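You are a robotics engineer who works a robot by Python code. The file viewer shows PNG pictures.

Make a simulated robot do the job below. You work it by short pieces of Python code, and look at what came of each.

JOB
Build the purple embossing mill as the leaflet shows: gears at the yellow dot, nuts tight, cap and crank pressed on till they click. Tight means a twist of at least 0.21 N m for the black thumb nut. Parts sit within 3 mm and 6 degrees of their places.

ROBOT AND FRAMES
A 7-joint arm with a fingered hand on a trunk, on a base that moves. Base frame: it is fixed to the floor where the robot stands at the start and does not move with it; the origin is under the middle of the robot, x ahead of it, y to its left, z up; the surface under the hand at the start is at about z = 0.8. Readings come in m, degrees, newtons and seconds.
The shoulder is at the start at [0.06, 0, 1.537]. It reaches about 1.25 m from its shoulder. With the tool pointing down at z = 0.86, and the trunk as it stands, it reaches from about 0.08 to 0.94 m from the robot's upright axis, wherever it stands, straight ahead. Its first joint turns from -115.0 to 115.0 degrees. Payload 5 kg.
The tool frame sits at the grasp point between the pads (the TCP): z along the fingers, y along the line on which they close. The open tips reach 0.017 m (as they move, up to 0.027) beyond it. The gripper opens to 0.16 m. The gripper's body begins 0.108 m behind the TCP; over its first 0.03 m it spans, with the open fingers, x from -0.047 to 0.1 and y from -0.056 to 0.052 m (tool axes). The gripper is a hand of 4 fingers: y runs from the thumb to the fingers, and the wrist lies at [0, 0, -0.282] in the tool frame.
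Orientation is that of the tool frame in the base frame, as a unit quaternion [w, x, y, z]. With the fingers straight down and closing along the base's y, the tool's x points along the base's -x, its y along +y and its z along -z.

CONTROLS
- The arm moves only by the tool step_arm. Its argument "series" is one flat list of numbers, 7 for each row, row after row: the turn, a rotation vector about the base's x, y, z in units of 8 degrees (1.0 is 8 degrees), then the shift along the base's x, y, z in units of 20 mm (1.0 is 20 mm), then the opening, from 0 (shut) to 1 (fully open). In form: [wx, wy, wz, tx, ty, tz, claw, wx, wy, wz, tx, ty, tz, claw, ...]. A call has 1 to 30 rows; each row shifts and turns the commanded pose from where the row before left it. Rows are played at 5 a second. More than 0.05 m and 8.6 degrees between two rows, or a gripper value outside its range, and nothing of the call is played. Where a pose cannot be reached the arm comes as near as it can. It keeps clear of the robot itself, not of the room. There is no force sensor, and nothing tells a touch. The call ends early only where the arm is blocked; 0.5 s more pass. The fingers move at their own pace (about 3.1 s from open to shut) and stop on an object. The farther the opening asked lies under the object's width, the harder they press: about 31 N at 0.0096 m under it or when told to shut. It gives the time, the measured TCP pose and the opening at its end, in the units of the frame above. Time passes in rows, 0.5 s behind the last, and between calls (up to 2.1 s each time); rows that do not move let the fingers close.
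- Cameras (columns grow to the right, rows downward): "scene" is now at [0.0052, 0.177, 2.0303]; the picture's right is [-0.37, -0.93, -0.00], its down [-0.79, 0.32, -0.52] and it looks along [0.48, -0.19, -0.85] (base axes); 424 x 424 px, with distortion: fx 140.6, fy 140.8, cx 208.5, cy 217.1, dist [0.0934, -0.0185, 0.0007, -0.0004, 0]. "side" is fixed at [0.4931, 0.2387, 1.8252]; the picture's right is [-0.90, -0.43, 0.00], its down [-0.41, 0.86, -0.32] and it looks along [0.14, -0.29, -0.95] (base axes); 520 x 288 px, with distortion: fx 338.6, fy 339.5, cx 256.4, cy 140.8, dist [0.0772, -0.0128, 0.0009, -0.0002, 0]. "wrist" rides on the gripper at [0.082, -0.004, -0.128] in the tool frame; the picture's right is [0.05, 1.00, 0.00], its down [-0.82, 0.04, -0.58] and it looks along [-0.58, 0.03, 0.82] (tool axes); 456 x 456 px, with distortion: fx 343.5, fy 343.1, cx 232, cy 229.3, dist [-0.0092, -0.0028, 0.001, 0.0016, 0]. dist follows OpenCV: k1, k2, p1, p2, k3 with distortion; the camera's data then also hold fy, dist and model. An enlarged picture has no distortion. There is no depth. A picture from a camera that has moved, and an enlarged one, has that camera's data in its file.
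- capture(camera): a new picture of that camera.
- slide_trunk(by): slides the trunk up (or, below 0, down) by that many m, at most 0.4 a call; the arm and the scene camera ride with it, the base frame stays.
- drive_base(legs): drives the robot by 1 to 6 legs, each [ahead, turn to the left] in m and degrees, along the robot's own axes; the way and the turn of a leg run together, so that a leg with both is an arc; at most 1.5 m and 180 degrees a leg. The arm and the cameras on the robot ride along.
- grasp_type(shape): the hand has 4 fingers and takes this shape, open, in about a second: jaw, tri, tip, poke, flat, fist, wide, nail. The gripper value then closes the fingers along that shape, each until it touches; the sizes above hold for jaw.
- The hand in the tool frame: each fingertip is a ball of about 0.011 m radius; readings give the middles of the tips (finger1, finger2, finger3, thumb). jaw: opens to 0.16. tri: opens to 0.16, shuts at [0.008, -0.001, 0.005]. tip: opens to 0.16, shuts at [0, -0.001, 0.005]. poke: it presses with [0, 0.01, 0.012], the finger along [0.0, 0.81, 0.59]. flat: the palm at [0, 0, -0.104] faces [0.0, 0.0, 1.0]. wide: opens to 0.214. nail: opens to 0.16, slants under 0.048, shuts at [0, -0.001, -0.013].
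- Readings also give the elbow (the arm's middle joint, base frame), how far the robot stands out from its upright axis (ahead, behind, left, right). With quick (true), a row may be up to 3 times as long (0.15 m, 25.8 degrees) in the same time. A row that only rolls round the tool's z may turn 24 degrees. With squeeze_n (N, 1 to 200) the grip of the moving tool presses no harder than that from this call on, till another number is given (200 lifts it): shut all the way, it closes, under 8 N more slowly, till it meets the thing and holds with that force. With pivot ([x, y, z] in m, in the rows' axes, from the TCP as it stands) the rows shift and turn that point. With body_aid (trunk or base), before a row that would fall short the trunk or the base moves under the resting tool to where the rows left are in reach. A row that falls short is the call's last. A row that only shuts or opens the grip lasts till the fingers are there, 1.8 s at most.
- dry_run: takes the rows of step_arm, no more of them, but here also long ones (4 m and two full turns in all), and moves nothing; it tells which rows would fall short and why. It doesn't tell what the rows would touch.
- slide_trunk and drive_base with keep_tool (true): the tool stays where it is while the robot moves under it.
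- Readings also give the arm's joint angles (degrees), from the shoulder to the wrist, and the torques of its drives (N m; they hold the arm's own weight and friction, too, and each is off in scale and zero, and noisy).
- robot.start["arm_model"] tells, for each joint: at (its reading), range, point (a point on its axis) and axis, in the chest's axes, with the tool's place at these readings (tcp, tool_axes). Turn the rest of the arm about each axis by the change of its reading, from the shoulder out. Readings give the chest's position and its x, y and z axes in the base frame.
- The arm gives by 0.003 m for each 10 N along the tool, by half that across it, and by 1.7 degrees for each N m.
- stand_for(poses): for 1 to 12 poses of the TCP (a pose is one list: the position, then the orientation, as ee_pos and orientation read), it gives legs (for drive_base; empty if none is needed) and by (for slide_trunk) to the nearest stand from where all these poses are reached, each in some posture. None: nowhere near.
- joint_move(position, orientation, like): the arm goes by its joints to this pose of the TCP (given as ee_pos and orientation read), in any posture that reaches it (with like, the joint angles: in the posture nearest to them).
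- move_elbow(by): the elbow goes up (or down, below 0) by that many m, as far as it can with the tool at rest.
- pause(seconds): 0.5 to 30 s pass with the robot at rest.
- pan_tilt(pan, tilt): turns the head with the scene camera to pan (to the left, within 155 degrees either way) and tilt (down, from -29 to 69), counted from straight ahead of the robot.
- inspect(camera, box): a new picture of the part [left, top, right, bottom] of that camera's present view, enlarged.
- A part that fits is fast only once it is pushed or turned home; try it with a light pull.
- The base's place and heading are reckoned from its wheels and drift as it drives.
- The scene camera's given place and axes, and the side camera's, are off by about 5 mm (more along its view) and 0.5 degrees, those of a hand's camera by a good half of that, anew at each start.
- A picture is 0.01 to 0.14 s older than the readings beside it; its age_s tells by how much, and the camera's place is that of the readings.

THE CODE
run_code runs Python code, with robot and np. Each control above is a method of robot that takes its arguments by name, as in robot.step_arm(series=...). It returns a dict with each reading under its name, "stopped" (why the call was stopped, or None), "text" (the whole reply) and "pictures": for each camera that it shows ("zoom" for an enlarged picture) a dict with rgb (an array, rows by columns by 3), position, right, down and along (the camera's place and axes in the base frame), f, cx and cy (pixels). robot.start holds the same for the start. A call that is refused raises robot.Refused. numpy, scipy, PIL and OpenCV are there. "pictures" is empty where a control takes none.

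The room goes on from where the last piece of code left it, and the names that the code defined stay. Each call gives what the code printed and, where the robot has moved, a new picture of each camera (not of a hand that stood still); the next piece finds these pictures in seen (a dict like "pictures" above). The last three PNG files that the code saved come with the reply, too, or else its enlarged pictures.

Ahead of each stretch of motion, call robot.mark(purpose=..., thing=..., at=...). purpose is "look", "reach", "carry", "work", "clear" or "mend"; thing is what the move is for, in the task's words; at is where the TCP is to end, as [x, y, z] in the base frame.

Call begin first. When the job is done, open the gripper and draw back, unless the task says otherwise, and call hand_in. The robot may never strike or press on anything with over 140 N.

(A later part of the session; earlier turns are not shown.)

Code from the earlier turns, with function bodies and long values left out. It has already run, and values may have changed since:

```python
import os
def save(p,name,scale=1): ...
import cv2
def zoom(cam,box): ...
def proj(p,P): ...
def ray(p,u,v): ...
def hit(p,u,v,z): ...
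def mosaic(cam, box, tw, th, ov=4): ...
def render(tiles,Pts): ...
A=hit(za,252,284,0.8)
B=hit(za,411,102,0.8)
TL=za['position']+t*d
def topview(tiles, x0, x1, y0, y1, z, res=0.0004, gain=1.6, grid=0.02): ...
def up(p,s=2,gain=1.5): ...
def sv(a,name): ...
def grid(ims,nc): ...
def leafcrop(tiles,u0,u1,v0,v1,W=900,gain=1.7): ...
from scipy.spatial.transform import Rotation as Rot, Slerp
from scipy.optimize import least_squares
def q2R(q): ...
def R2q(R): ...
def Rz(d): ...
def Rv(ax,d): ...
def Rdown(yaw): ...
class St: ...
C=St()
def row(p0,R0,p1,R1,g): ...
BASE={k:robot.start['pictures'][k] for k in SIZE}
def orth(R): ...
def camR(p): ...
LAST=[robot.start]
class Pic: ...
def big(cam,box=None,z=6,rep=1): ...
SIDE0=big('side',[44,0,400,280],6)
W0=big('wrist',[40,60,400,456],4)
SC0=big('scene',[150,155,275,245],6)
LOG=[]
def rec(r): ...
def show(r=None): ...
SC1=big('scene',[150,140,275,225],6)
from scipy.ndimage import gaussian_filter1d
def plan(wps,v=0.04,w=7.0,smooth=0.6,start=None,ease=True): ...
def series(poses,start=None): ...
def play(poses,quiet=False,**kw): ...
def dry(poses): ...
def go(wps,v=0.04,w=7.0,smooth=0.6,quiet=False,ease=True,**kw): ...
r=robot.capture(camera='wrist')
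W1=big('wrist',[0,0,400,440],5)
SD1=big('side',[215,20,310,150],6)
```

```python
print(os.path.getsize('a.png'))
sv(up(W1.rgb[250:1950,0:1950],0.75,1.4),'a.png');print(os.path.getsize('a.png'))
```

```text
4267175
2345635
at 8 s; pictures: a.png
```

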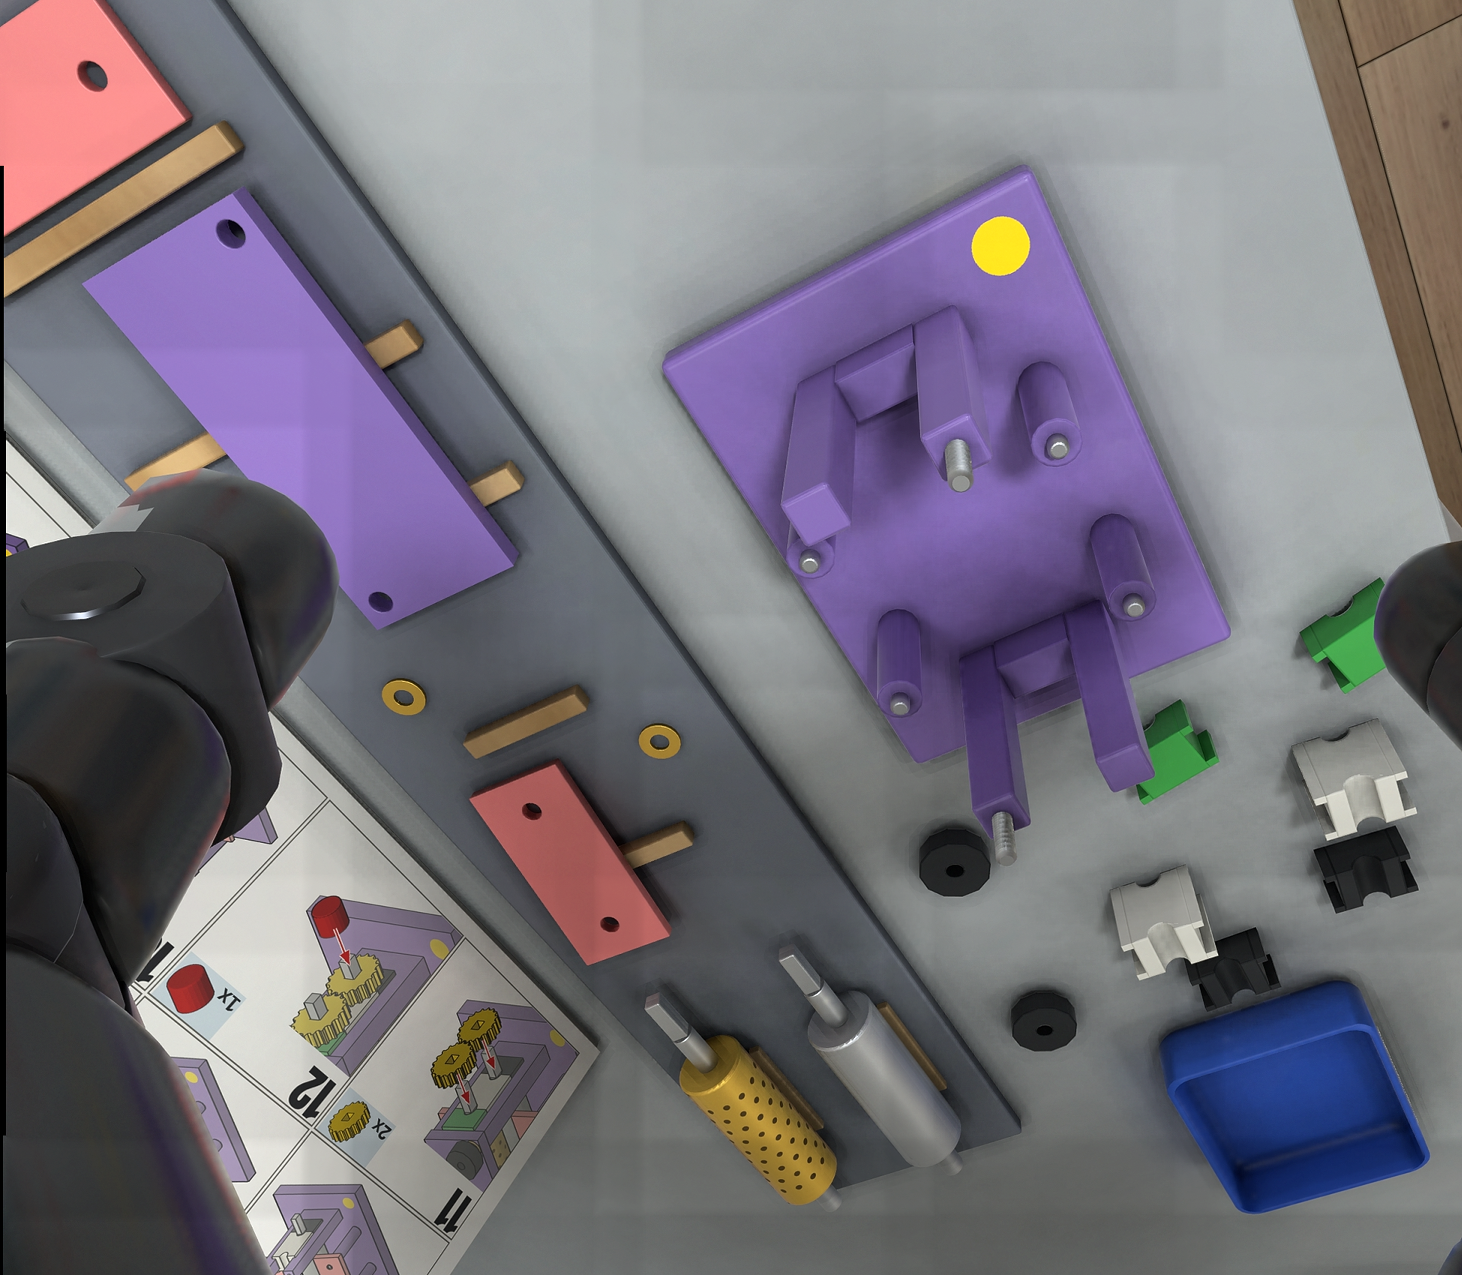

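```python
def pj(P,X,R=None,p=None):
    R=P.R if R is None else R;p=P.p if p is None else p
    Y=(np.atleast_2d(X)-p)@R
    return np.stack([P.f*Y[:,0]/Y[:,2]+P.cx,P.f*Y[:,1]/Y[:,2]+P.cy],1)
def ry(P,u,v):
    d=P.R@np.array([(u-P.cx)/P.f,(v-P.cy)/P.f,1]);return d/np.linalg.norm(d)
def hz(P,u,v,z):
    d=ry(P,u,v);return P.p+d*(z-P.p[2])/d[2]
def tri(obs):
    A_=np.zeros((3,3));b_=np.zeros(3)
    for P,uv in obs:
        d=ry(P,*uv);M=np.eye(3)-np.outer(d,d);A_+=M;b_+=M@P.p
    return np.linalg.solve(A_,b_)
PICS={'side':SIDE0,'W0':W0,'W1':W1,'SC0':SC0,'SC1':SC1}
OBS={}
tp={'dot':(973,889),'pinNR':(902,837),'pinNL':(755,811),'pinFL':(791,612),'pinFR':(937,638),'studR':(1024,774),'studL':(739,614),'wash1':(789,394),'wash2':(964,249),'p1L':(679,210),'p1R':(812,247),'puL':(1059,322),'puR':(1316,473),'p2F':(1452,341),'p2N':(1425,480),'nut1':(506,515),'nut2':(258,456),'gear1':(1216,953),'gear2':(1391,1097),'cap':(1590,1130)}
for k,(u,v) in tp.items(): OBS[k]={'side':pj(SIDE0,[1-v*.0004,.32-u*.0004,.8])[0]}
for k,(u,v) in {'dot':(1000,246),'pinNR':(1059,449),'pinNL':(1135,608),'pinFL':(900,706),'pinFR':(809,564),'studR':(961,482),'studL':(1007,856),'wash1':(660,741),'wash2':(403,697),'p1L':(610,924),'p1R':(532,811),'puL':(380,602),'puR':(231,234),'p2N':(92,76),'nut1':(955,870),'nut2':(1044,1030)}.items(): OBS[k]['W1']=np.array([u/.75,v/.75+250])
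for k,(u,v) in {'gear1':(1086,454),'gear2':(970,338),'cap':(803,304),'p2N':(852,733),'p2F':(819,798),'puR':(938,748),'puL':(1084,823)}.items(): OBS[k]['W0']=np.array([u/.8,v/.8])
# nominal mount
MP=np.array([0.082,-0.004,-0.128]);MR=W0.eR.T@W0.R0
print(W0.eR.T@(W0.p0-W0.ee),W1.eR.T@(W1.p0-W1.ee),Rot.from_matrix(MR.T@W1.eR.T@W1.R0).as_rotvec(degrees=True))
PT={k:tri([(PICS[n],uv) for n,uv in o.items()]) for k,o in OBS.items()}
CAL={'side':np.zeros(6),'wrist':np.zeros(6),'scene':np.zeros(6)};NZ={}
def corrected(P,c,nz=None):
    # c: mm,deg in the camera's own axes ; nz: noise of the pose reading (mm,deg about TCP, base axes)
    p=P.p0+P.R0@c[:3]/1000;R=P.R0@Rot.from_rotvec(c[3:],degrees=True).as_matrix()
    if nz is not None:
        D=Rot.from_rotvec(nz[3:],degrees=True).as_matrix();o=P.ee if P.cam=='wrist' else P.p0
        p=o+D@(p-o)+nz[:3]/1000;R=D@R
    return p,R
SIG={}
def BA(extra=None,verbose=True):
    names=[k for k in OBS if len(OBS[k])>1];mv=[n for n,P in PICS.items() if P.cam!='side']
    x0=np.concatenate([CAL['side'],CAL['wrist'],CAL['scene']]+[NZ.get(n,np.zeros(6)) for n in mv]+[PT[k]*1000 for k in names])
    o=18+6*len(mv)
    per={n:([i for i,k in enumerate(names) if n in OBS[k]]) for n in PICS}
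    uv={n:np.array([OBS[names[i]][n] for i in per[n]]).reshape(-1,2) for n in PICS}
    sg={n:np.array([SIG.get(names[i],1.5) for i in per[n]])[:,None]*(PICS[n].f/BASE[PICS[n].cam]['f']/5) for n in PICS}
    def poses(x):
        c={'side':x[:6],'wrist':x[6:12],'scene':x[12:18]}
        return {n:corrected(P,c[P.cam],x[18+6*mv.index(n):24+6*mv.index(n)] if n in mv else None) for n,P in PICS.items()}
    def res(x):
        ps=poses(x);X=x[o:].reshape(-1,3)/1000;r=[]
        for n,P in PICS.items():
            if per[n]:
                e=((pj(P,X[per[n]],ps[n][1],ps[n][0])-uv[n])/sg[n]).ravel();r.append(e/(1+(e/3)**2)**.25)
        r+= [x[:6]/[5,5,8,.5,.5,.5],x[6:12]/[3,3,4,.3,.3,.3],x[12:18]/[5,5,8,.5,.5,.5],(x[18:o].reshape(-1,6)/[.35,.35,.35,.1,.1,.1]).ravel()]
        if extra: r.append(extra(x,ps,dict(zip(names,X))))
        return np.concatenate(r)
    s=least_squares(res,x0,method='lm' );x=s.x
    CAL['side'],CAL['wrist'],CAL['scene']=x[:6],x[6:12],x[12:18]
    for i,n in enumerate(mv):NZ[n]=x[18+6*i:24+6*i]
    for n,(p,R) in poses(x).items():PICS[n].p,PICS[n].R=p,R
    for i,k in enumerate(names):PT[k]=x[o+3*i:o+3*i+3]/1000
    sd=np.sqrt(np.diag(np.linalg.inv(s.jac.T@s.jac)))
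    if verbose:
        for i,k in enumerate(['side','wrist','scene']):print(k,np.round(CAL[k],2),'+-',np.round(sd[6*i:6*i+6],2))
        for n in PICS:
            if per[n]:
                e=pj(PICS[n],np.array([PT[names[i]] for i in per[n]]))-uv[n];print(n,len(e),'rms px',np.round(np.sqrt((e**2).mean()),2),'med',np.round(np.median(np.abs(e)),2),np.round(NZ.get(n,0),2))
np.set_printoptions(suppress=True,linewidth=170)
BA()
for k in PT:print(k,np.round(PT[k],4))
```

```text
[ 0.08264413 -0.004911   -0.12694487] [ 0.08171654 -0.00452256 -0.12812324] [ 0.33946901 -0.00289751  0.28130844]
side [-1.13  0.12  0.12  0.01 -0.2  -0.13] +- [3.92 4.19 5.85 0.23 0.25 0.25]
wrist [ 0.52  0.42  0.46 -0.04  0.01  0.13] +- [2.59 2.46 3.35 0.21 0.21 0.22]
scene [ 0.  0. -0.  0.  0.  0.] +- [5.  5.  8.  0.5 0.5 0.5]
side 20 rms px 0.2 med 0.14 0
W0 7 rms px 0.25 med 0.04 [ 0.01 -0.01  0.    0.   -0.01 -0.03]
W1 16 rms px 0.14 med 0.06 [-0.02  0.01 -0.   -0.    0.01  0.02]
dot [ 0.6467 -0.0632  0.8131]
pinNR [ 0.6596 -0.0226  0.859 ]
pinNL [0.6693 0.0327 0.8587]
pinFL [0.7443 0.0194 0.8587]
pinFR [ 0.7349 -0.0358  0.8586]
studR [ 0.6736 -0.0523  0.9099]
studL [0.7303 0.0495 0.9091]
wash1 [0.844  0.0089 0.808 ]
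wash2 [ 0.9019 -0.0604  0.8085]
p1L [0.911  0.0554 0.8225]
p1R [0.9001 0.0013 0.8137]
puL [ 0.8678 -0.0936  0.822 ]
puR [ 0.8091 -0.1945  0.8215]
p2F [ 0.8645 -0.2524  0.8117]
p2N [ 0.8095 -0.2419  0.8117]
nut1 [0.7943 0.1216 0.812 ]
nut2 [0.8178 0.2196 0.8121]
gear1 [ 0.6225 -0.1608  0.8087]
gear2 [ 0.5658 -0.2304  0.8087]
cap [ 0.5526 -0.3079  0.811 ]
at 8 s; pictures: none, as the robot has not moved
```

```python
def crop(P,X,half,out=600,gain=1.4,lines=None,pts=None,rot=False):
    """crop round 3D point X, half size in m; lines: list of Nx3 polylines"""
    c=pj(P,X)[0];d=((np.array(X)-P.p)@P.R)[2];h=half*P.f/d;s=out/(2*h)
    M=np.array([[s,0,out/2-s*c[0]],[0,s,out/2-s*c[1]]])
    src=P.rgb if s>0.7 else cv2.GaussianBlur(P.rgb,(0,0),0.35/s)
    im=cv2.warpAffine(src,M,(out,out),flags=cv2.INTER_CUBIC)
    im=(255*np.clip(im/255.*gain,0,1)**0.8).astype(np.uint8)
    for L in (lines or []):
        col=(0,255,0)
        if isinstance(L,tuple):L,col=L
        q=pj(P,L)*s+M[:,2];cv2.polylines(im,[np.round(q*16).astype(np.int32)],False,col,1,cv2.LINE_AA,4)
    if pts is not None:
        for q in pj(P,pts)*s+M[:,2]: cv2.drawMarker(im,(int(round(q[0])),int(round(q[1]))),(0,255,255),cv2.MARKER_CROSS,9,1)
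    crop.M=M
    return im
def uncrop(M,u,v): return (np.array([u,v])-M[:,2])/M[0,0]
a=crop(W1,[0.70,-0.03,0.86],0.075,1100);MA=crop.M
sv(a,'a.png')
sv(grid([crop(W1,[0.652,0.17,0.82],0.03,550,1.2),crop(W1,[0.668,0.222,0.81],0.03,550,3),crop(W1,[0.70,0.122,0.81],0.03,550,1.8),crop(W1,[0.875,0.13,0.825],0.035,550),crop(W1,[0.94,0.12,0.825],0.035,550),crop(W1,[0.905,0.028,0.815],0.05,550)],3),'b.png')
```

```text
at 8 s; pictures: a.png, b.png
```

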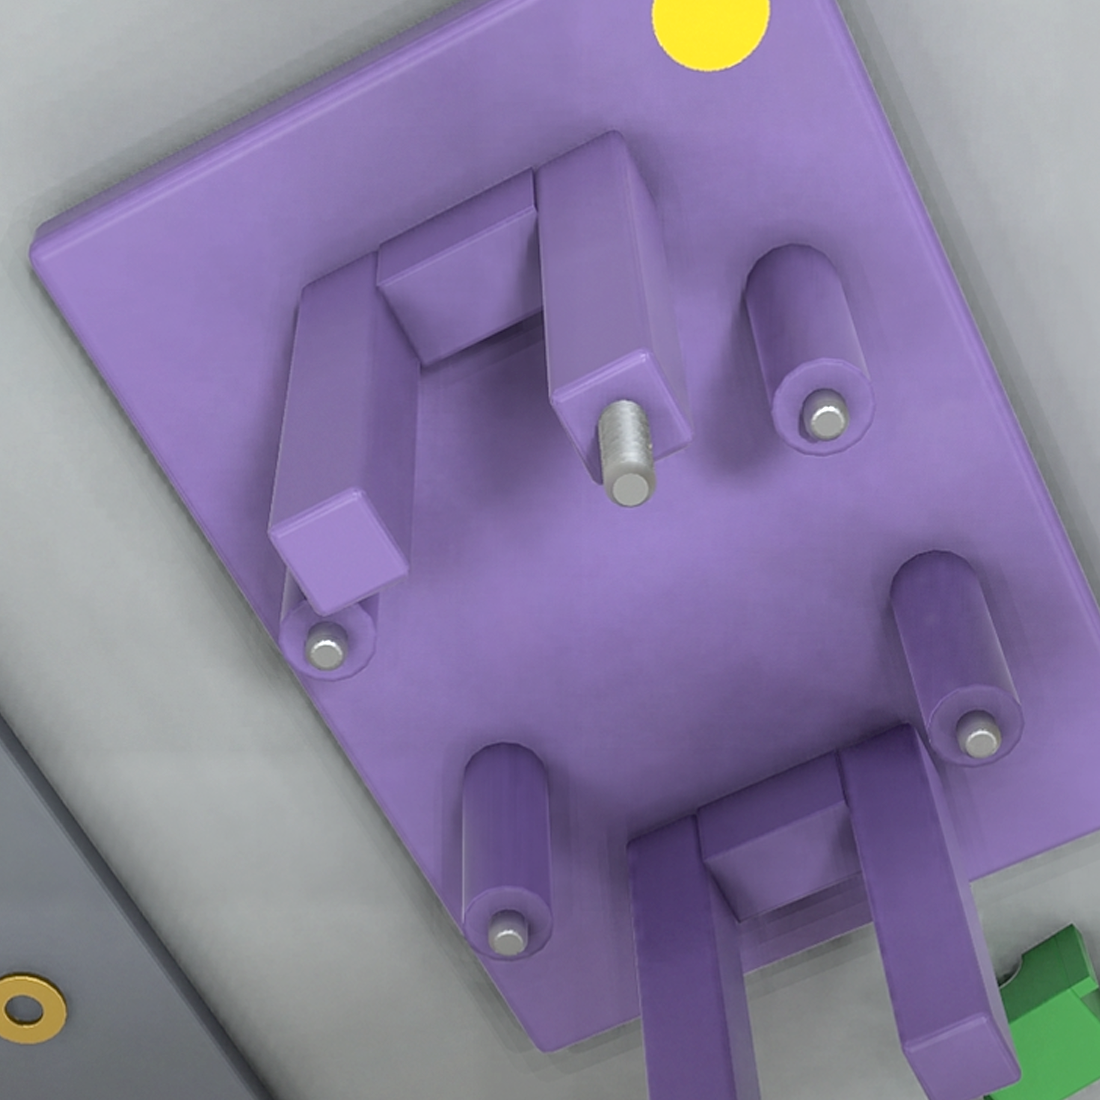

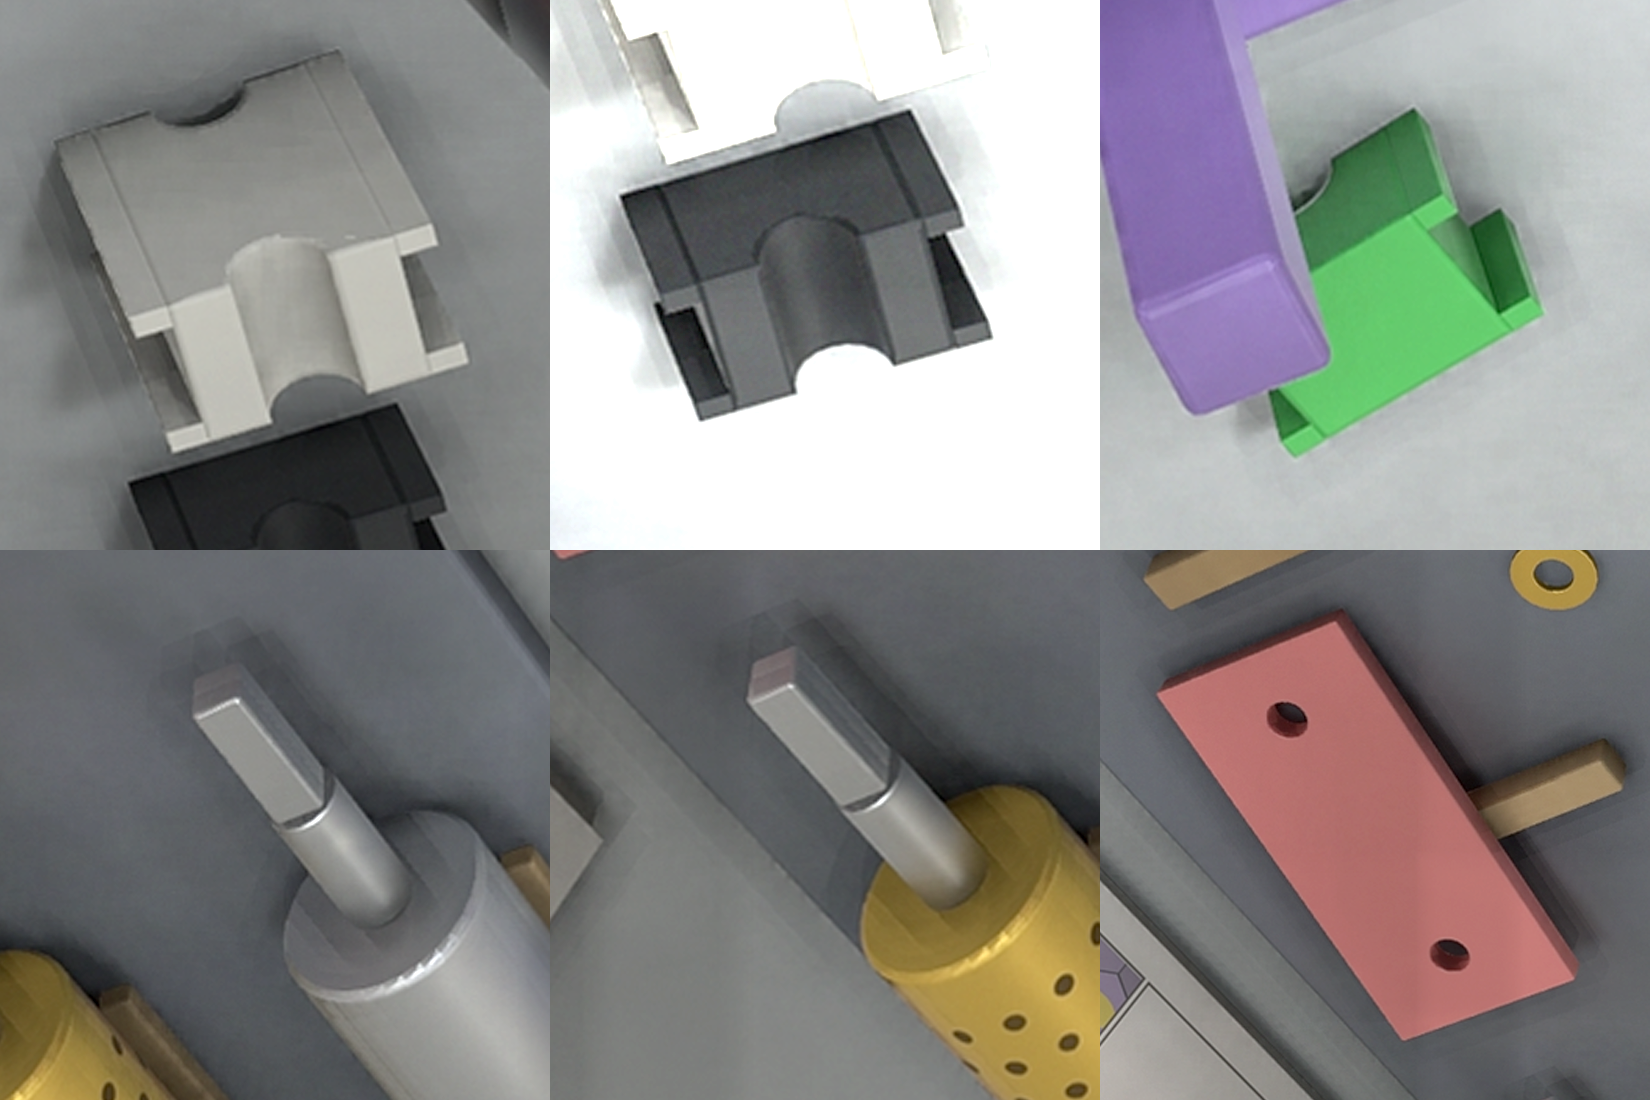

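```python
from scipy.ndimage import map_coordinates
# primitives in mm, local frame. ('box',c,half) ('cyl',c,axis,r,hl) ('circ',c,axis,r[,a0,a1]) ('seg',a,b) ('sbox'..) solid only
def prim_edges(pr,cam):
    k=pr[0];E=[]
    if k=='box':
        c,h=np.array(pr[1],float),np.array(pr[2],float);t=np.linspace(.1,.9,9)*2-1
        for a in range(3):
            b,d=(a+1)%3,(a+2)%3
            for s1 in(-1,1):
                for s2 in(-1,1):
                    X=np.zeros((len(t),3));X[:,a]=t*h[a];X[:,b]=s1*h[b];X[:,d]=s2*h[d];T=np.zeros_like(X);T[:,a]=1;E.append((X+c,T))
    elif k=='seg':
        a,b=np.array(pr[1],float),np.array(pr[2],float);n=pr[3] if len(pr)>3 else 12;t=np.linspace(.06,.94,n)[:,None]
        E.append((a+t*(b-a),np.tile((b-a)/np.linalg.norm(b-a),(n,1))))
    elif k in('circ','cyl','sil'):
        c,a,r=np.array(pr[1],float),pr[2],pr[3];b,d=(a+1)%3,(a+2)%3
        th=np.linspace(0,2*np.pi,24,endpoint=False) if not(k=='circ' and len(pr)>4) else np.radians(np.linspace(pr[4],pr[5],12))
        for off in ([0] if k=='circ' else ([-pr[4],pr[4]] if k=='cyl' else [])):
            X=np.zeros((len(th),3));X[:,a]=off;X[:,b]=r*np.cos(th);X[:,d]=r*np.sin(th);T=np.zeros_like(X);T[:,b]=-np.sin(th);T[:,d]=np.cos(th);E.append((X+c,T))
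        if k!='circ':
            q=cam-c;ph=np.arctan2(q[d],q[b]);al=np.arccos(min(1,r/np.hypot(q[b],q[d])));t=np.linspace(-.85,.85,9)
            for s in(-1,1):
                X=np.zeros((len(t),3));X[:,a]=t*pr[4];X[:,b]=r*np.cos(ph+s*al);X[:,d]=r*np.sin(ph+s*al);T=np.zeros_like(X);T[:,a]=1;E.append((X+c,T))
    elif k=='sph':
        c,r=np.array(pr[1],float),pr[2];q=cam-c;D=np.linalg.norm(q);q=q/D;e1=np.cross(q,[0,1,0.01]);e1/=np.linalg.norm(e1);e2=np.cross(q,e1)
        th=np.linspace(0,2*np.pi,60,endpoint=False)[:,None];rr=r*np.sqrt(1-(r/D)**2)
        E.append((c+q*r*r/D+rr*(np.cos(th)*e1+np.sin(th)*e2),-np.sin(th)*e1+np.cos(th)*e2))
    return E
def obj_edges(ob,camp):
    R,t,prims=ob[:3];cam=R.T@(camp-t)*1000
    E=[e for pr in prims for e in prim_edges(pr,cam)]
    if not E: return np.zeros((0,3)),np.zeros((0,3))
    return np.vstack([e[0] for e in E])@R.T/1000+t,np.vstack([e[1] for e in E])@R.T
def occluded(X,camp,obs,eps=0.25):
    occ=np.zeros(len(X),bool)
    for ob in obs:
        R,t,prims=ob[:3];o=(X-t)@R*1000;d=R.T@(camp-t)*1000-o
        for pr in prims:
            k=pr[0]
            with np.errstate(divide='ignore',invalid='ignore'):
                if k in('box','sbox'):
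                    c,h=np.array(pr[1],float),np.array(pr[2],float)-eps
                    t1=(c-h-o)/d;t2=(c+h-o)/d;lo=np.minimum(t1,t2).max(1);hi=np.maximum(t1,t2).min(1)
                elif k in('cyl','scyl','sil'):
                    c,a,r,hl=np.array(pr[1],float),pr[2],pr[3]-eps,pr[4]-eps;ix=[(a+1)%3,(a+2)%3];oo=(o-c)[:,ix];dd=d[:,ix]
                    A_=(dd**2).sum(1);B_=(oo*dd).sum(1);Cc=(oo**2).sum(1)-r*r;D=B_*B_-A_*Cc;s=np.sqrt(np.maximum(D,0))
                    t1=(c[a]-hl-o[:,a])/d[:,a];t2=(c[a]+hl-o[:,a])/d[:,a]
                    lo=np.maximum((-B_-s)/A_,np.minimum(t1,t2));hi=np.where(D>0,np.minimum((-B_+s)/A_,np.maximum(t1,t2)),-1)
                elif k in('sph','ssph'):
                    oo=o-np.array(pr[1],float);r=pr[2]-eps;A_=(d**2).sum(1);B_=(oo*d).sum(1);D=B_*B_-A_*((oo**2).sum(1)-r*r);s=np.sqrt(np.maximum(D,0))
                    lo=(-B_-s)/A_;hi=np.where(D>0,(-B_+s)/A_,-1)
                else: continue
            occ|=(hi>np.maximum(lo,0))&(lo<1)
    return occ
def find_edges(P,X,T,rng):
    if not hasattr(P,'lg'): P.lg=cv2.GaussianBlur(np.sqrt(P.rgb.astype(np.float32)+4),(0,0),0.8)
    uv=pj(P,X);t=pj(P,X+T*1e-4)-uv;tn=np.linalg.norm(t,axis=1);t/=np.maximum(tn,1e-9)[:,None];n=np.stack([-t[:,1],t[:,0]],1)
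    dep=((X-P.p)@P.R)[:,2];pxmm=P.f/dep/1000
    rp=max(2.0,rng*np.median(pxmm));s=np.arange(-np.ceil(rp)-2,np.ceil(rp)+2.01,0.5)
    pr=0
    for o in(-2,-1,0,1,2):
        q=uv[:,None]+s[None,:,None]*n[:,None]+o*t[:,None]
        pr=pr+cv2.remap(P.lg,q[...,0].astype(np.float32),q[...,1].astype(np.float32),cv2.INTER_LINEAR)/5
    g=np.linalg.norm(pr[:,2:]-pr[:,:-2],axis=2);s=s[1:-1]
    pk=np.zeros_like(g);pk[:,1:-1]=(g[:,1:-1]>=g[:,2:])&(g[:,1:-1]>=g[:,:-2])
    sc=g*pk*np.exp(-0.5*(s/(0.7*rp))**2);i=np.clip(sc.argmax(1),1,len(s)-2);j=np.arange(len(i))
    a,b,c=g[j,i-1],g[j,i],g[j,i+1];off=s[i]+0.5*np.clip(0.5*(a-c)/np.minimum(a-2*b+c,-1e-6),-1,1)
    H,W,_=P.rgb.shape
    ok=(b>0.12)&(sc.max(1)>0)&(uv[:,0]>rp+6)&(uv[:,1]>rp+6)&(uv[:,0]<W-rp-6)&(uv[:,1]<H-rp-6)&(dep>0.02)&(tn>0.25*pxmm*0.1)
    return uv+off[:,None]*n,n,ok,np.minimum(b/0.5,1),pxmm,pr
def fit(model,par,free,pics,rngs=(2,1,0.6,0.4),occ=None,prior=None,campose=None,verbose=True,sig=0.15):
    """model(par)->list of objects; free: names. campose: dict pic->sigma6 to refine camera pose too"""
    par=dict(par);p_init=dict(par);campose=campose or {};cp=list(campose);base={P:(P.p.copy(),P.R.copy()) for P in cp};cx={P:np.zeros(6) for P in cp}
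    def cam(P,c):
        p,R=base[P];D=Rot.from_rotvec(c[3:],degrees=True).as_matrix();o=P.ee if P.cam=='wrist' else p
        return o+D@(p-o)+c[:3]/1000,D@R
    def alledges(obs,p):
        e=[obj_edges(o,p) for o in obs];return np.vstack([a for a,b in e]),np.vstack([b for a,b in e])
    for rng in rngs:
        obs=model(par);data=[]
        for P in pics:
            X,T=alledges(obs,P.p);m,n,ok,wt,pxmm,_=find_edges(P,X,T,rng)
            ok&=~occluded(X,P.p,obs+(occ(P) if callable(occ) else (occ or [])))
            data.append((P,ok,m[ok],n[ok],wt[ok],pxmm[ok]))
        def res(x,raw=False):
            q=dict(par);q.update(zip(free,x));obs=model(q);r=[];rw=[]
            for P,ok,m,n,wt,pxmm in data:
                p,R=cam(P,x[len(free)+6*cp.index(P):][:6]) if P in cp else (P.p,P.R)
                X,_=alledges(obs,p);e=((pj(P,X[ok],R,p)-m)*n).sum(1)/pxmm;rw.append(e)
                s=np.maximum(sig,0.6/pxmm);c=np.maximum(s,rng*0.3)
                r.append(np.sign(e)*np.sqrt(wt*np.log1p((e/c)**2))*c/s)
            if raw:return rw
            r.append(np.array([(q[k]-p_init[k])/(prior or {}).get(k,30.) for k in free]))
            for i,P in enumerate(cp): r.append(x[len(free)+6*i:][:6]/campose[P])
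            return np.concatenate(r)
        x0=np.concatenate([[par[k] for k in free]]+[cx[P] for P in cp])
        s=least_squares(lambda d:res(x0+d-1),np.ones_like(x0),diff_step=1e-3,max_nfev=12,xtol=1e-4,ftol=1e-4);x=x0+s.x-1
        par.update(zip(free,x))
        for i,P in enumerate(cp): cx[P]=x[len(free)+6*i:][:6];P.p,P.R=cam(P,cx[P])
    sd=np.sqrt(np.diag(np.linalg.inv(s.jac.T@s.jac)))
    if verbose:
        print(' '.join(f'{k}={par[k]:.2f}({e:.2f})' for k,e in zip(free,sd)))
        print('  '+' | '.join(f'{d[0].cam} n={len(e)} med={np.median(np.abs(e)) if len(e) else 0:.2f}mm' for d,e in zip(data,res(x,True))))
        for i,P in enumerate(cp):print('  cam',P.cam,np.round(cx[P],2),'+-',np.round(sd[len(free)+6*i:][:6],2))
    return par
def over(P,X,half,obs,out=700,gain=1.4,occ=None):
    im=crop(P,X,half,out,gain);M=crop.M
    for ob,col in zip(obs,[(0,255,0),(0,255,255),(255,255,0),(255,0,255)]*5):
        E,T=obj_edges(ob,P.p)
        if not len(E):continue
        v=~occluded(E,P.p,obs+(occ or []))
        for q in pj(P,E[v])*M[0,0]+M[:,2]: cv2.circle(im,(int(q[0]*16),int(q[1]*16)),22,col,-1,cv2.LINE_AA,4)
    return im
def mill_prims(q):
    pr=[('box',(0,0,-6),(q['bu'],q['bv'],6))]
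    for su in(-1,1):
        pr.append(('box',(su*q['uu'],0,q['sill']/2),(q['hu'],q['uv']-q['hv'],q['sill']/2)))
        for sv_ in(-1,1):
            pr.append(('box',(su*q['uu'],sv_*q['uv'],q['H']/2),(q['hu'],q['hv'],q['H']/2)))
            pr.append(('cyl',(su*q['pu'],sv_*q['pv'],q['ph']/2),2,q['pr'],q['ph']/2))
            pr.append(('circ',(su*q['pu'],sv_*q['pv'],q['pt']),2,q['ptr']))
            pr.append(('sil',(su*q['pu'],sv_*q['pv'],q['ph']+1.5),2,q['pinr'],1.5))
        pr.append(('circ',(su*q['uu'],-su*q['uv'],q['st']),2,q['str']))
        pr.append(('sil',(su*q['uu'],-su*q['uv'],q['H']+8),2,q['sr'],8))
    pr.append(('circ',(q['du'],q['dv'],0.2),2,q['dr']))
    return pr
def pose_of(q,s=''):
    return Rz(q[s+'yaw'])@Rot.from_rotvec([q.get(s+'rx',0),q.get(s+'ry',0),0],degrees=True).as_matrix(),np.array([q[s+'x'],q[s+'y'],q[s+'z']])/1000
def mill(q): return [(*pose_of(q),mill_prims(q))]
MQ=dict(x=702,y=-1.5,z=813,yaw=-99.9,bu=85,bv=58,uu=55,uv=19.2,hu=7,hv=7,H=78,sill=16,pu=28,pv=38.2,ph=42,pr=7,pt=45.7,ptr=1.8,pinr=2.7,st=96.5,str=2,sr=3,du=70,dv=-44,dr=8)
sv(grid([over(W1,[0.70,0,0.85],0.1,mill(MQ),900),over(SIDE0,[0.70,0,0.85],0.1,mill(MQ),900)],2),'a.png')
```

```text
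at 8 s; pictures: a.png
```

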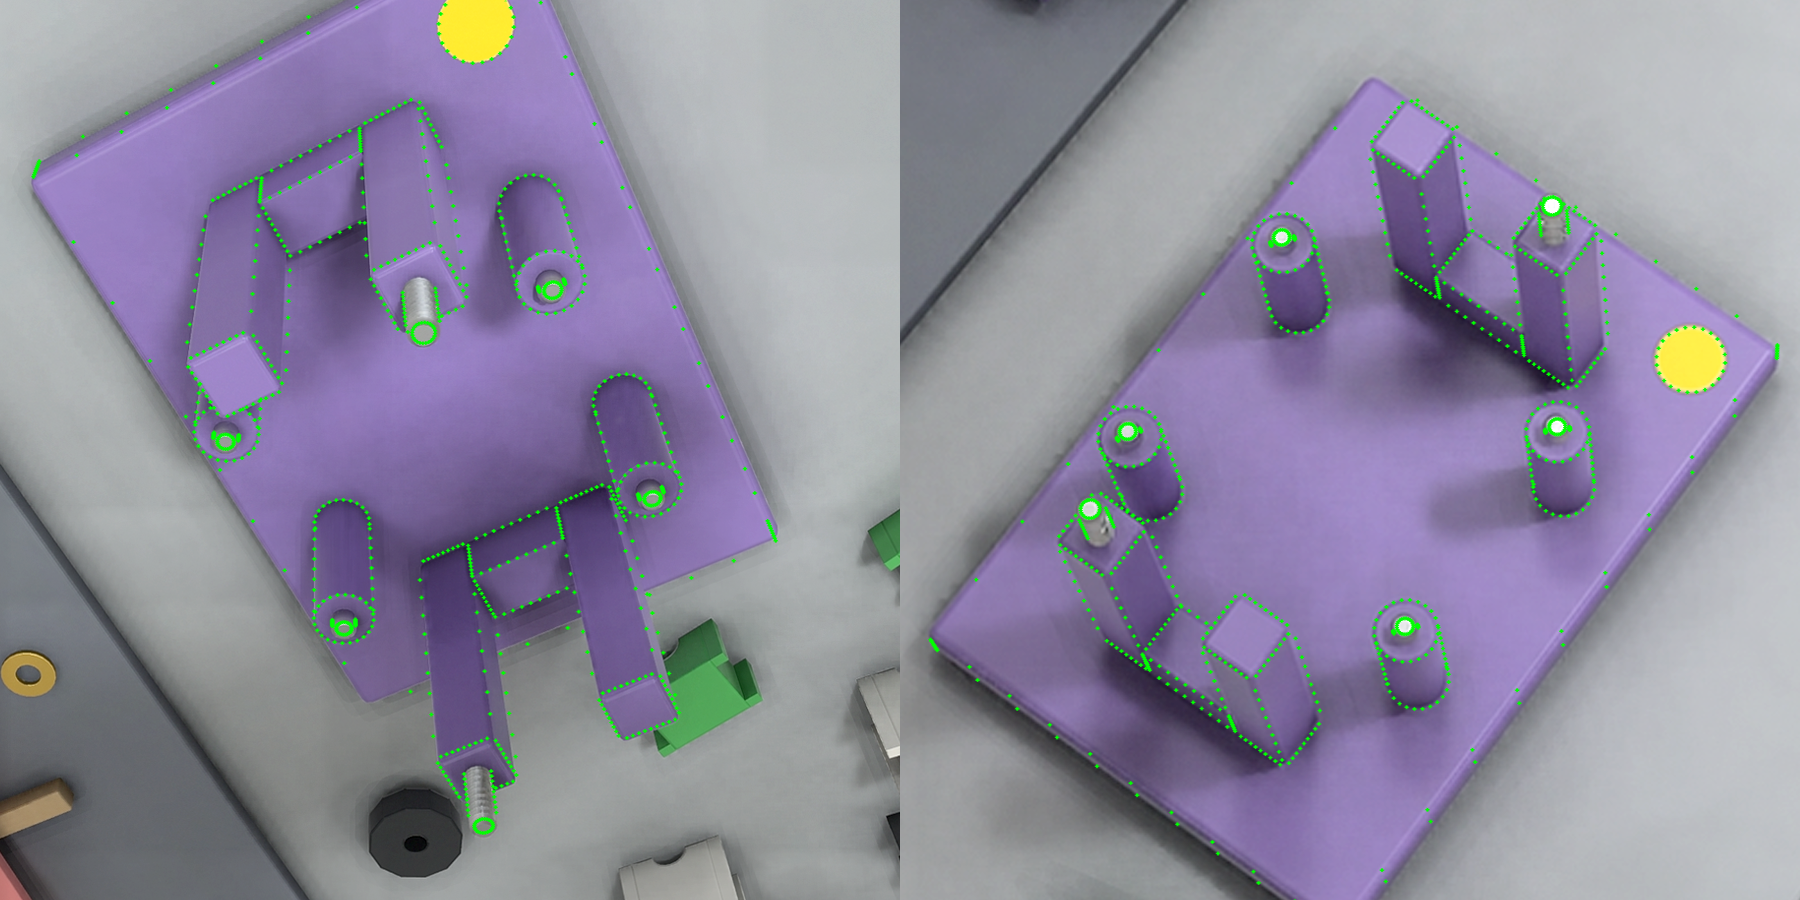

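```python
def patch(P,X,e1,e2,half,res):
    t=np.arange(-half,half+1e-9,res);uu,vv=np.meshgrid(t,t)
    uv=pj(P,(X+uu[...,None]*e1+vv[...,None]*e2).reshape(-1,3)).reshape(len(t),len(t),2).astype(np.float32)
    H,W,_=P.rgb.shape
    if uv.min()<0 or uv[...,0].max()>W or uv[...,1].max()>H: return None
    if not hasattr(P,'gr'):P.gr=cv2.cvtColor(P.rgb,cv2.COLOR_RGB2GRAY).astype(np.float32)
    a=cv2.remap(P.gr,uv[...,0],uv[...,1],cv2.INTER_LINEAR)
    return cv2.GaussianBlur(a,(0,0),0.0006/res)
def match(Pa,Pb,X,e1,e2,half=0.011,srch=0.006,res=0.00025):
    a=patch(Pa,X,e1,e2,half,res);b=patch(Pb,X,e1,e2,half+srch,res)
    if a is None or b is None or a.std()<6:return None
    m=cv2.matchTemplate(b,a,cv2.TM_CCOEFF_NORMED);j,i=np.unravel_index(m.argmax(),m.shape)
    if m[j,i]<0.88 or min(i,j)<1 or max(i,j)>m.shape[0]-2:return None
    hx=2*m[j,i]-m[j,i-1]-m[j,i+1];hy=2*m[j,i]-m[j-1,i]-m[j+1,i];hxy=-(m[j+1,i+1]+m[j-1,i-1]-m[j+1,i-1]-m[j-1,i+1])/4
    Hh=np.array([[hx,hxy],[hxy,hy]])
    if np.linalg.eigvalsh(Hh)[0]<0.004:return None
    d=np.linalg.solve(Hh,[(m[j,i+1]-m[j,i-1])/2,(m[j+1,i]-m[j-1,i])/2]);c=(m.shape[0]-1)/2
    return pj(Pb,X+(i+d[0]-c)*res*e1+(j+d[1]-c)*res*e2)[0]
def leafmatch(names):
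    e1=(B-A)/np.linalg.norm(B-A);e2=(A-TL)/np.linalg.norm(A-TL);cnt={n:0 for n in names}
    for i,a in enumerate(np.arange(0.03,0.41,0.038)):
        for j,b in enumerate(np.arange(0.05,0.29,0.038)):
            X=TL+a*e1+b*e2;k=f'L{i}_{j}'
            for n in names:
                m=match(SIDE0,PICS[n],X,e1,e2)
                if m is not None:
                    OBS.setdefault(k,{'side':pj(SIDE0,X)[0]})[n]=m;PT.setdefault(k,X);SIG[k]=0.8;cnt[n]+=1
    print(cnt)
leafmatch(['W0','W1','SC0','SC1'])
def addobs(n,keys,rad):
    # refine round features by a circle fit
    P=PICS[n]
    for k in keys:
        X=PT[k]*1000;q=dict(x=X[0],y=X[1],z=X[2],yaw=0,r=rad[k])
        try: q=fit(lambda q:[(*pose_of(q),[('circ',(0,0,0),2,q['r'])])],q,['x','y','r'],[P],rngs=(1.5,0.7,0.5),prior={'r':0.2},verbose=False)
        except Exception as e: print(k,e);continue
        uv=pj(P,np.array([q['x'],q['y'],q['z']])/1000)[0]
        print(k,np.round(uv-OBS[k].get(n,pj(P,PT[k])[0]),1),round(q['r'],2),end='; ');OBS[k][n]=uv
    print()
RAD={'dot':8,'wash1':7.3,'wash2':7.3,'p1L':3.6,'p1R':3.6,'p2N':3.6,'p2F':3.6,'puL':3.8,'puR':3.8,'cap':9,'pinNR':1.8,'pinNL':1.8,'pinFL':1.8,'pinFR':1.8,'studR':2,'studL':2}
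for n in['side','W0','W1']: addobs(n,[k for k in RAD if n in OBS[k] and not(n=='side' and k[:3] in('pin','stu'))],RAD)
for k in RAD:SIG[k]=0.8
BA()
for k in tp:print(k,np.round(PT[k],4),end='; ')
print()
MQ=fit(mill,MQ,list(MQ),[W1,SIDE0],rngs=(1.5,0.8,0.5))
```

```text
{'W0': 9, 'W1': 5, 'SC0': 37, 'SC1': 32}
dot [0.1 0.3] 8.02; wash1 [ 0.1 -0.3] 7.34; wash2 [-0.4  0.2] 7.37; p1L [-0.2  0.3] 3.51; p1R [0.4 0.1] 3.48; p2N [-0.7 -0.3] 3.57; p2F [-0.8 -0.4] 3.54; puL [0.  0.2] 3.66; puR [-0.3 -0.1] 3.68; cap [ 0.8 -1.5] 8.73; 
p2N [-0.   0.3] 3.53; p2F [-0.1  0.6] 3.54; puL [-1.   0.1] 3.6; puR [ 0.3 -0.1] 3.63; cap [0.9 2.4] 8.77; 
dot [0.5 0.2] 8.06; wash1 [-0.9  1.1] 7.5; wash2 [0.5 0.7] 7.49; p1L [-0.6  0.2] 3.73; p1R [-0.7  0.3] 3.73; p2N [ 0.2 -0.1] 3.66; puL [ 0.6 -0.4] 3.76; puR [-0.6 -0.4] 3.78; pinNR [-0.6  0.8] 2.13; pinNL [-0.2  2. ] 2.21; pinFL [-0.1  3.4] 2.3; pinFR [0.8 1.2] 2.13; studR [-0.5  1.6] 1.96; studL [-1.3  2.2] 2.88; 
side [-1.96 -2.01 -1.47 -0.09 -0.16 -0.13] +- [3.33 3.25 4.16 0.18 0.2  0.22]
wrist [ 0.27  0.43  0.07 -0.08  0.03  0.09] +- [2.27 2.34 3.13 0.17 0.18 0.19]
scene [-0.29 -0.38  5.87  0.06  0.09 -0.16] +- [4.52 4.46 4.81 0.21 0.2  0.22]
side 65 rms px 0.12 med 0.02 0
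W0 16 rms px 0.04 med 0.03 [-0.01 -0.02  0.02  0.02 -0.02 -0.05]
W1 21 rms px 0.07 med 0.04 [-0.01  0.03 -0.02 -0.02  0.    0.04]
SC0 37 rms px 0.05 med 0.03 [ 0.01 -0.    0.   -0.01 -0.01  0.  ]
SC1 32 rms px 0.05 med 0.03 [ 0.   -0.   -0.01  0.    0.01  0.  ]
dot [ 0.6468 -0.0632  0.8131]; pinNR [ 0.6599 -0.0227  0.8594]; pinNL [0.6695 0.0327 0.8595]; pinFL [0.7445 0.0195 0.8601]; pinFR [ 0.735  -0.0357  0.8595]; studR [ 0.6739 -0.0525  0.9106]; studL [0.7306 0.0494 0.9099]; wash1 [0.8442 0.0088 0.8089]; wash2 [ 0.9021 -0.0601  0.809 ]; p1L [0.9114 0.0556 0.8228]; p1R [0.9003 0.0013 0.8144]; puL [ 0.8682 -0.0936  0.8221]; puR [ 0.8093 -0.1945  0.8222]; p2F [ 0.8652 -0.2524  0.8123]; p2N [ 0.8099 -0.2419  0.8122]; nut1 [0.7944 0.1218 0.8122]; nut2 [0.8179 0.2199 0.8123]; gear1 [ 0.6225 -0.1609  0.8091]; gear2 [ 0.5658 -0.2306  0.8092]; cap [ 0.5525 -0.308   0.8138]; 
x=702.31(0.01) y=-1.55(0.01) z=813.10(0.07) yaw=-99.86(0.01) bu=84.48(0.04) bv=59.24(0.03) uu=55.22(0.02) uv=19.24(0.01) hu=6.75(0.02) hv=6.56(0.02) H=78.95(0.09) sill=15.10(0.11) pu=28.09(0.02) pv=38.12(0.01) ph=41.90(0.08) pr=6.97(0.01) pt=46.31(0.08) ptr=2.10(0.02) pinr=1.80(0.02) st=97.79(0.08) str=1.93(0.03) sr=2.92(0.03) du=70.27(0.05) dv=-44.10(0.04) dr=8.07(0.03)
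  wrist n=933 med=0.12mm | side n=964 med=0.21mm
at 8 s; pictures: none, as the robot has not moved
```

```python
def block_prims(q,h,kind):
    bx,by,fy,gx,r=q['bx'],q['by'],q['fy'],q['gx'],q['gr'];pr=[('sbox',(0,0,h/2),(bx,by,h/2))]
    top=kind in'kw';bot=kind in'wg'
    for sx in(-1,1):
        for sy in(-1,1):
            pr.append(('sbox',(sx*(bx+gx)/2,sy*(by+fy)/2-sy*.3,h/2),((bx-gx)/2,(fy-by)/2+.3,h/2)))
            for z,g in((h,top),(0,bot)):
                pr+= [('seg',(sx*bx,sy*(r if g else 0),z),(sx*bx,sy*fy,z),8),('seg',(sx*gx,sy*fy,z),(sx*bx,sy*fy,z),3),('seg',(sx*gx,sy*by,z),(sx*gx,sy*fy,z),6)]
            pr+=[('seg',(sx*bx,sy*fy,0),(sx*bx,sy*fy,h),10),('seg',(sx*gx,sy*fy,0),(sx*gx,sy*fy,h),10)]
    for sy in(-1,1):
        pr.append(('seg',(-gx,sy*by,h),(gx,sy*by,h),14))
        if top:pr.append(('seg',(-bx,sy*r,h),(bx,sy*r,h),10))
    return pr
ZT=801.0
BQ=dict(bx=10.3,by=11.8,fy=16.8,gx=7.7,gr=5.3,hk=14,hw=32,hg=14,zt=ZT)
def from_top(u,v,z):  # top.png pixel -> point at height z (m)
    P=Pic();P.__dict__=dict(SIDE0.__dict__);P.p,P.R=SIDE0.p0,SIDE0.R0
    return hz(SIDE0,*pj(P,[1-v*.0004,.32-u*.0004,.8])[0],z)
BL={'k1':(207,656,-99),'k2':(253,828,-102),'w1':(333,634,-100),'w2':(387,867,-103),'g1':(501,745,-88),'g2':(506,946,-83)}
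for k,(u,v,yw) in BL.items():
    X=from_top(u,v,(ZT+BQ['h'+k[0]])/1000)*1000;BQ[k+'x'],BQ[k+'y'],BQ[k+'yaw']=X[0],X[1],yw
def blocks(q,ks=BL): return [(Rz(q[k+'yaw']),np.array([q[k+'x'],q[k+'y'],q['zt']])/1000,block_prims(q,q['h'+k[0]],k[0])) for k in ks]
for k in BL:
    BQ=fit(lambda q:blocks(q,[k]),BQ,[k+'x',k+'y',k+'yaw'],[SIDE0],rngs=(2,1),verbose=False)
BQ=fit(blocks,BQ,[k for k in BQ],[W1,SIDE0],rngs=(2,1.2,0.7,0.5),occ=mill(MQ))
sv(grid([over(P,[BQ[k+'x']/1000,BQ[k+'y']/1000,0.812],0.028,blocks(BQ),300,1.7) for P in(W1,SIDE0) for k in BL],6),'a.png')
```

```text
bx=10.46(0.01) by=12.04(0.01) fy=16.03(0.01) gx=7.39(0.02) gr=5.32(0.02) hk=15.92(0.04) hw=31.06(0.04) hg=15.82(0.05) zt=799.09(0.03) k1x=738.42(0.02) k1y=240.96(0.03) k1yaw=-99.25(0.10) k2x=669.65(0.02) k2y=222.75(0.03) k2yaw=-104.24(0.08) w1x=744.07(0.02) w1y=191.85(0.02) w1yaw=-101.49(0.08) w2x=652.64(0.02) w2y=170.55(0.03) w2yaw=-103.66(0.08) g1x=703.29(0.02) g1y=124.15(0.03) g1yaw=-87.94(0.09) g2x=623.34(0.02) g2y=121.91(0.03) g2yaw=-83.65(0.10)
  wrist n=1043 med=0.07mm | side n=882 med=0.14mm
at 8 s; pictures: a.png
```

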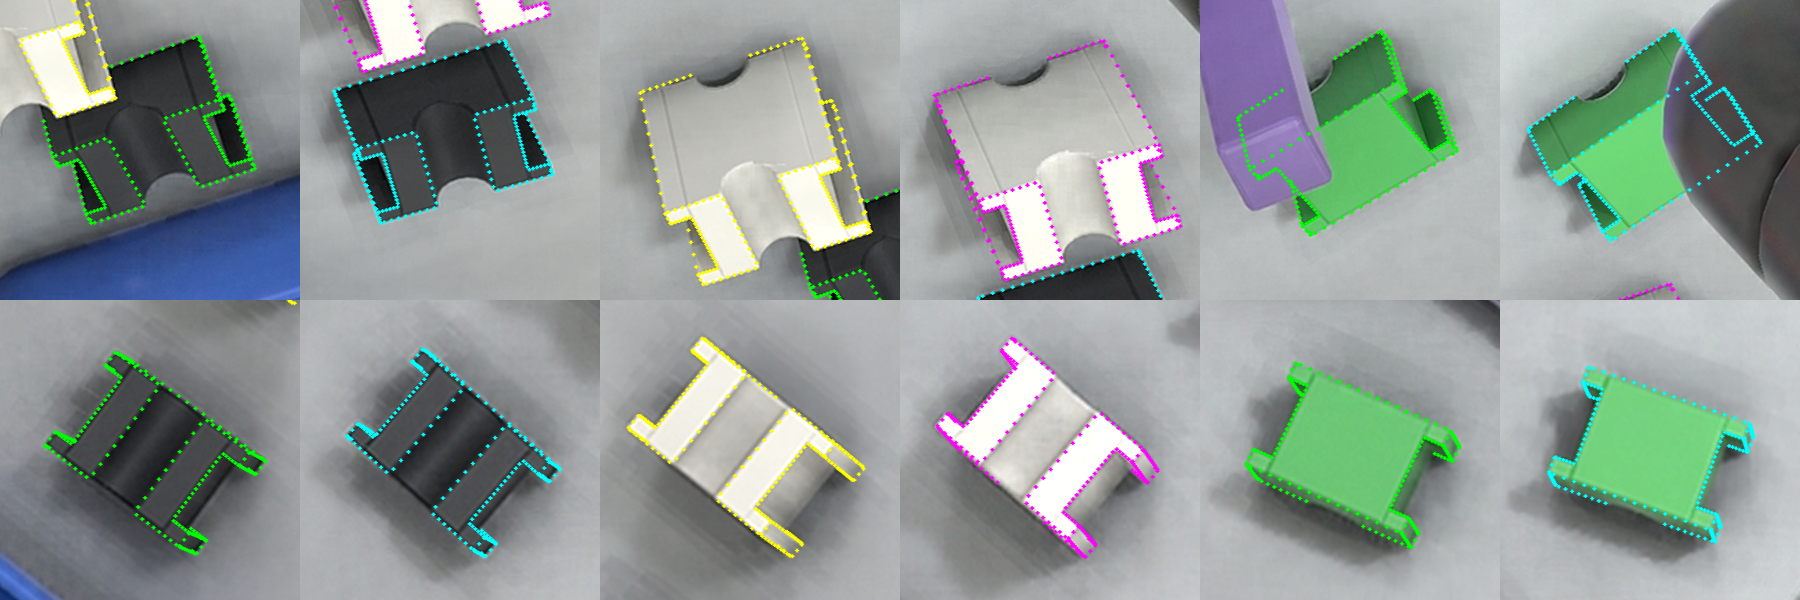

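```python
def pink_prims(q): return [('box',(0,0,-q['pt']/2),(q['pl'],q['pw'],q['pt']/2)),('circ',(q['ph'],q['po'],0),2,q['phr']),('circ',(-q['ph'],q['po'],0),2,q['phr'])]
def purp_prims(q): return [('box',(0,0,-q['ut']/2),(q['ul'],q['uw'],q['ut']/2)),('circ',(q['uh'],-q['uk'],0),2,q['uhr']),('circ',(-q['uh'],q['uk'],0),2,q['uhr'])]
def roll_prims(q):
    L=q['rl'];return [('cyl',(0,0,0),0,q['rr'],L),('cyl',((L+q['ja'])/2,0,0),0,q['jr'],(q['ja']-L)/2),('cyl',(-(L+q['jb'])/2,0,0),0,q['jr'],(q['jb']-L)/2),('box',((q['ja']+q['se'])/2,0,0),((q['se']-q['ja'])/2,q['sq'],q['sq']))]
PQ=dict(pt=4,pl=41.5,pw=19,ph=28.05,po=0,phr=3.7,ut=7,ul=63,uw=26.5,uh=55.2,uk=19.2,uhr=3.8,rl=43,rr=15,ja=66,jb=66,jr=5,se=88,sq=3.5)
def setp(s,X,yaw,rx=0,ry_=0): PQ.update({s+'x':X[0]*1000,s+'y':X[1]*1000,s+'z':X[2]*1000,s+'yaw':yaw,s+'rx':rx,s+'ry':ry_})
d=PT['p1R']-PT['p1L'];setp('a',(PT['p1R']+PT['p1L'])/2,np.degrees(np.arctan2(d[1],d[0])),0,8.7)
d=PT['p2F']-PT['p2N'];setp('b',(PT['p2F']+PT['p2N'])/2,np.degrees(np.arctan2(d[1],d[0])))
d=PT['puR']-PT['puL'];setp('c',(PT['puR']+PT['puL'])/2,np.degrees(np.arctan2(d[1],d[0]))+19.2)
setp('s',from_top(322,281,0.823),-100);setp('o',from_top(352,125,0.823),-100)
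def plates(q): return [(*pose_of(q,'a'),pink_prims(q)),(*pose_of(q,'b'),pink_prims(q)),(*pose_of(q,'c'),purp_prims(q))]
def rollers(q): return [(*pose_of(q,s),roll_prims(q)) for s in 'so']
P6=lambda s:[s+k for k in('x','y','z','yaw','rx','ry')]
PQ=fit(plates,PQ,['pt','pl','pw','ph','po','phr','ut','ul','uw','uh','uk','uhr']+P6('a')+P6('b')+P6('c'),[W1,SIDE0,W0],rngs=(2,1.2,0.7,0.5))
PQ=fit(rollers,PQ,['rl','rr','ja','jb','jr','se','sq']+P6('s')+P6('o'),[W1,SIDE0],rngs=(3,2,1.2,0.7),prior={'srx':3,'orx':3})
sv(grid([over(P,X,h,plates(PQ)+rollers(PQ),560,1.6) for P in(W1,SIDE0) for X,h in[([0.91,0.17,0.82],0.095),([0.905,0.028,0.82],0.05),([0.83,-0.22,0.815],0.07)]],3),'a.png')
```

```text
pt=0.00(0.07) pl=41.44(0.03) pw=19.08(0.02) ph=28.05(30.00) po=0.00(30.00) phr=3.70(30.00) ut=7.94(0.10) ul=63.14(0.02) uw=26.83(0.05) uh=55.11(0.04) uk=19.19(0.06) uhr=3.71(0.02) ax=905.93(0.06) ay=28.42(0.04) az=818.43(0.09) ayaw=-100.53(0.06) arx=-0.51(0.16) ary=10.20(0.12) bx=837.49(0.06) by=-247.08(0.03) bz=812.25(0.10) byaw=-10.81(0.05) brx=-0.11(0.26) bry=-1.48(0.16) cx=838.73(0.04) cy=-144.04(0.02) cz=822.17(0.06) cyaw=-100.97(0.04) crx=0.68(0.17) cry=-0.12(0.06)
  wrist n=289 med=0.05mm | side n=336 med=0.13mm | wrist n=209 med=0.14mm
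rl=43.93(0.04) rr=14.87(0.03) ja=65.59(0.05) jb=67.28(0.08) jr=5.00(0.02) se=87.84(0.06) sq=3.27(0.02) sx=883.49(0.04) sy=195.11(0.04) sz=822.26(0.07) syaw=-100.60(0.03) srx=3.46(0.62) sry=0.04(0.06) ox=944.59(0.05) oy=183.65(0.04) oz=822.40(0.07) oyaw=-100.63(0.04) orx=4.11(0.64) ory=-0.02(0.06)
  wrist n=389 med=0.09mm | side n=398 med=0.09mm
at 8 s; pictures: a.png
```

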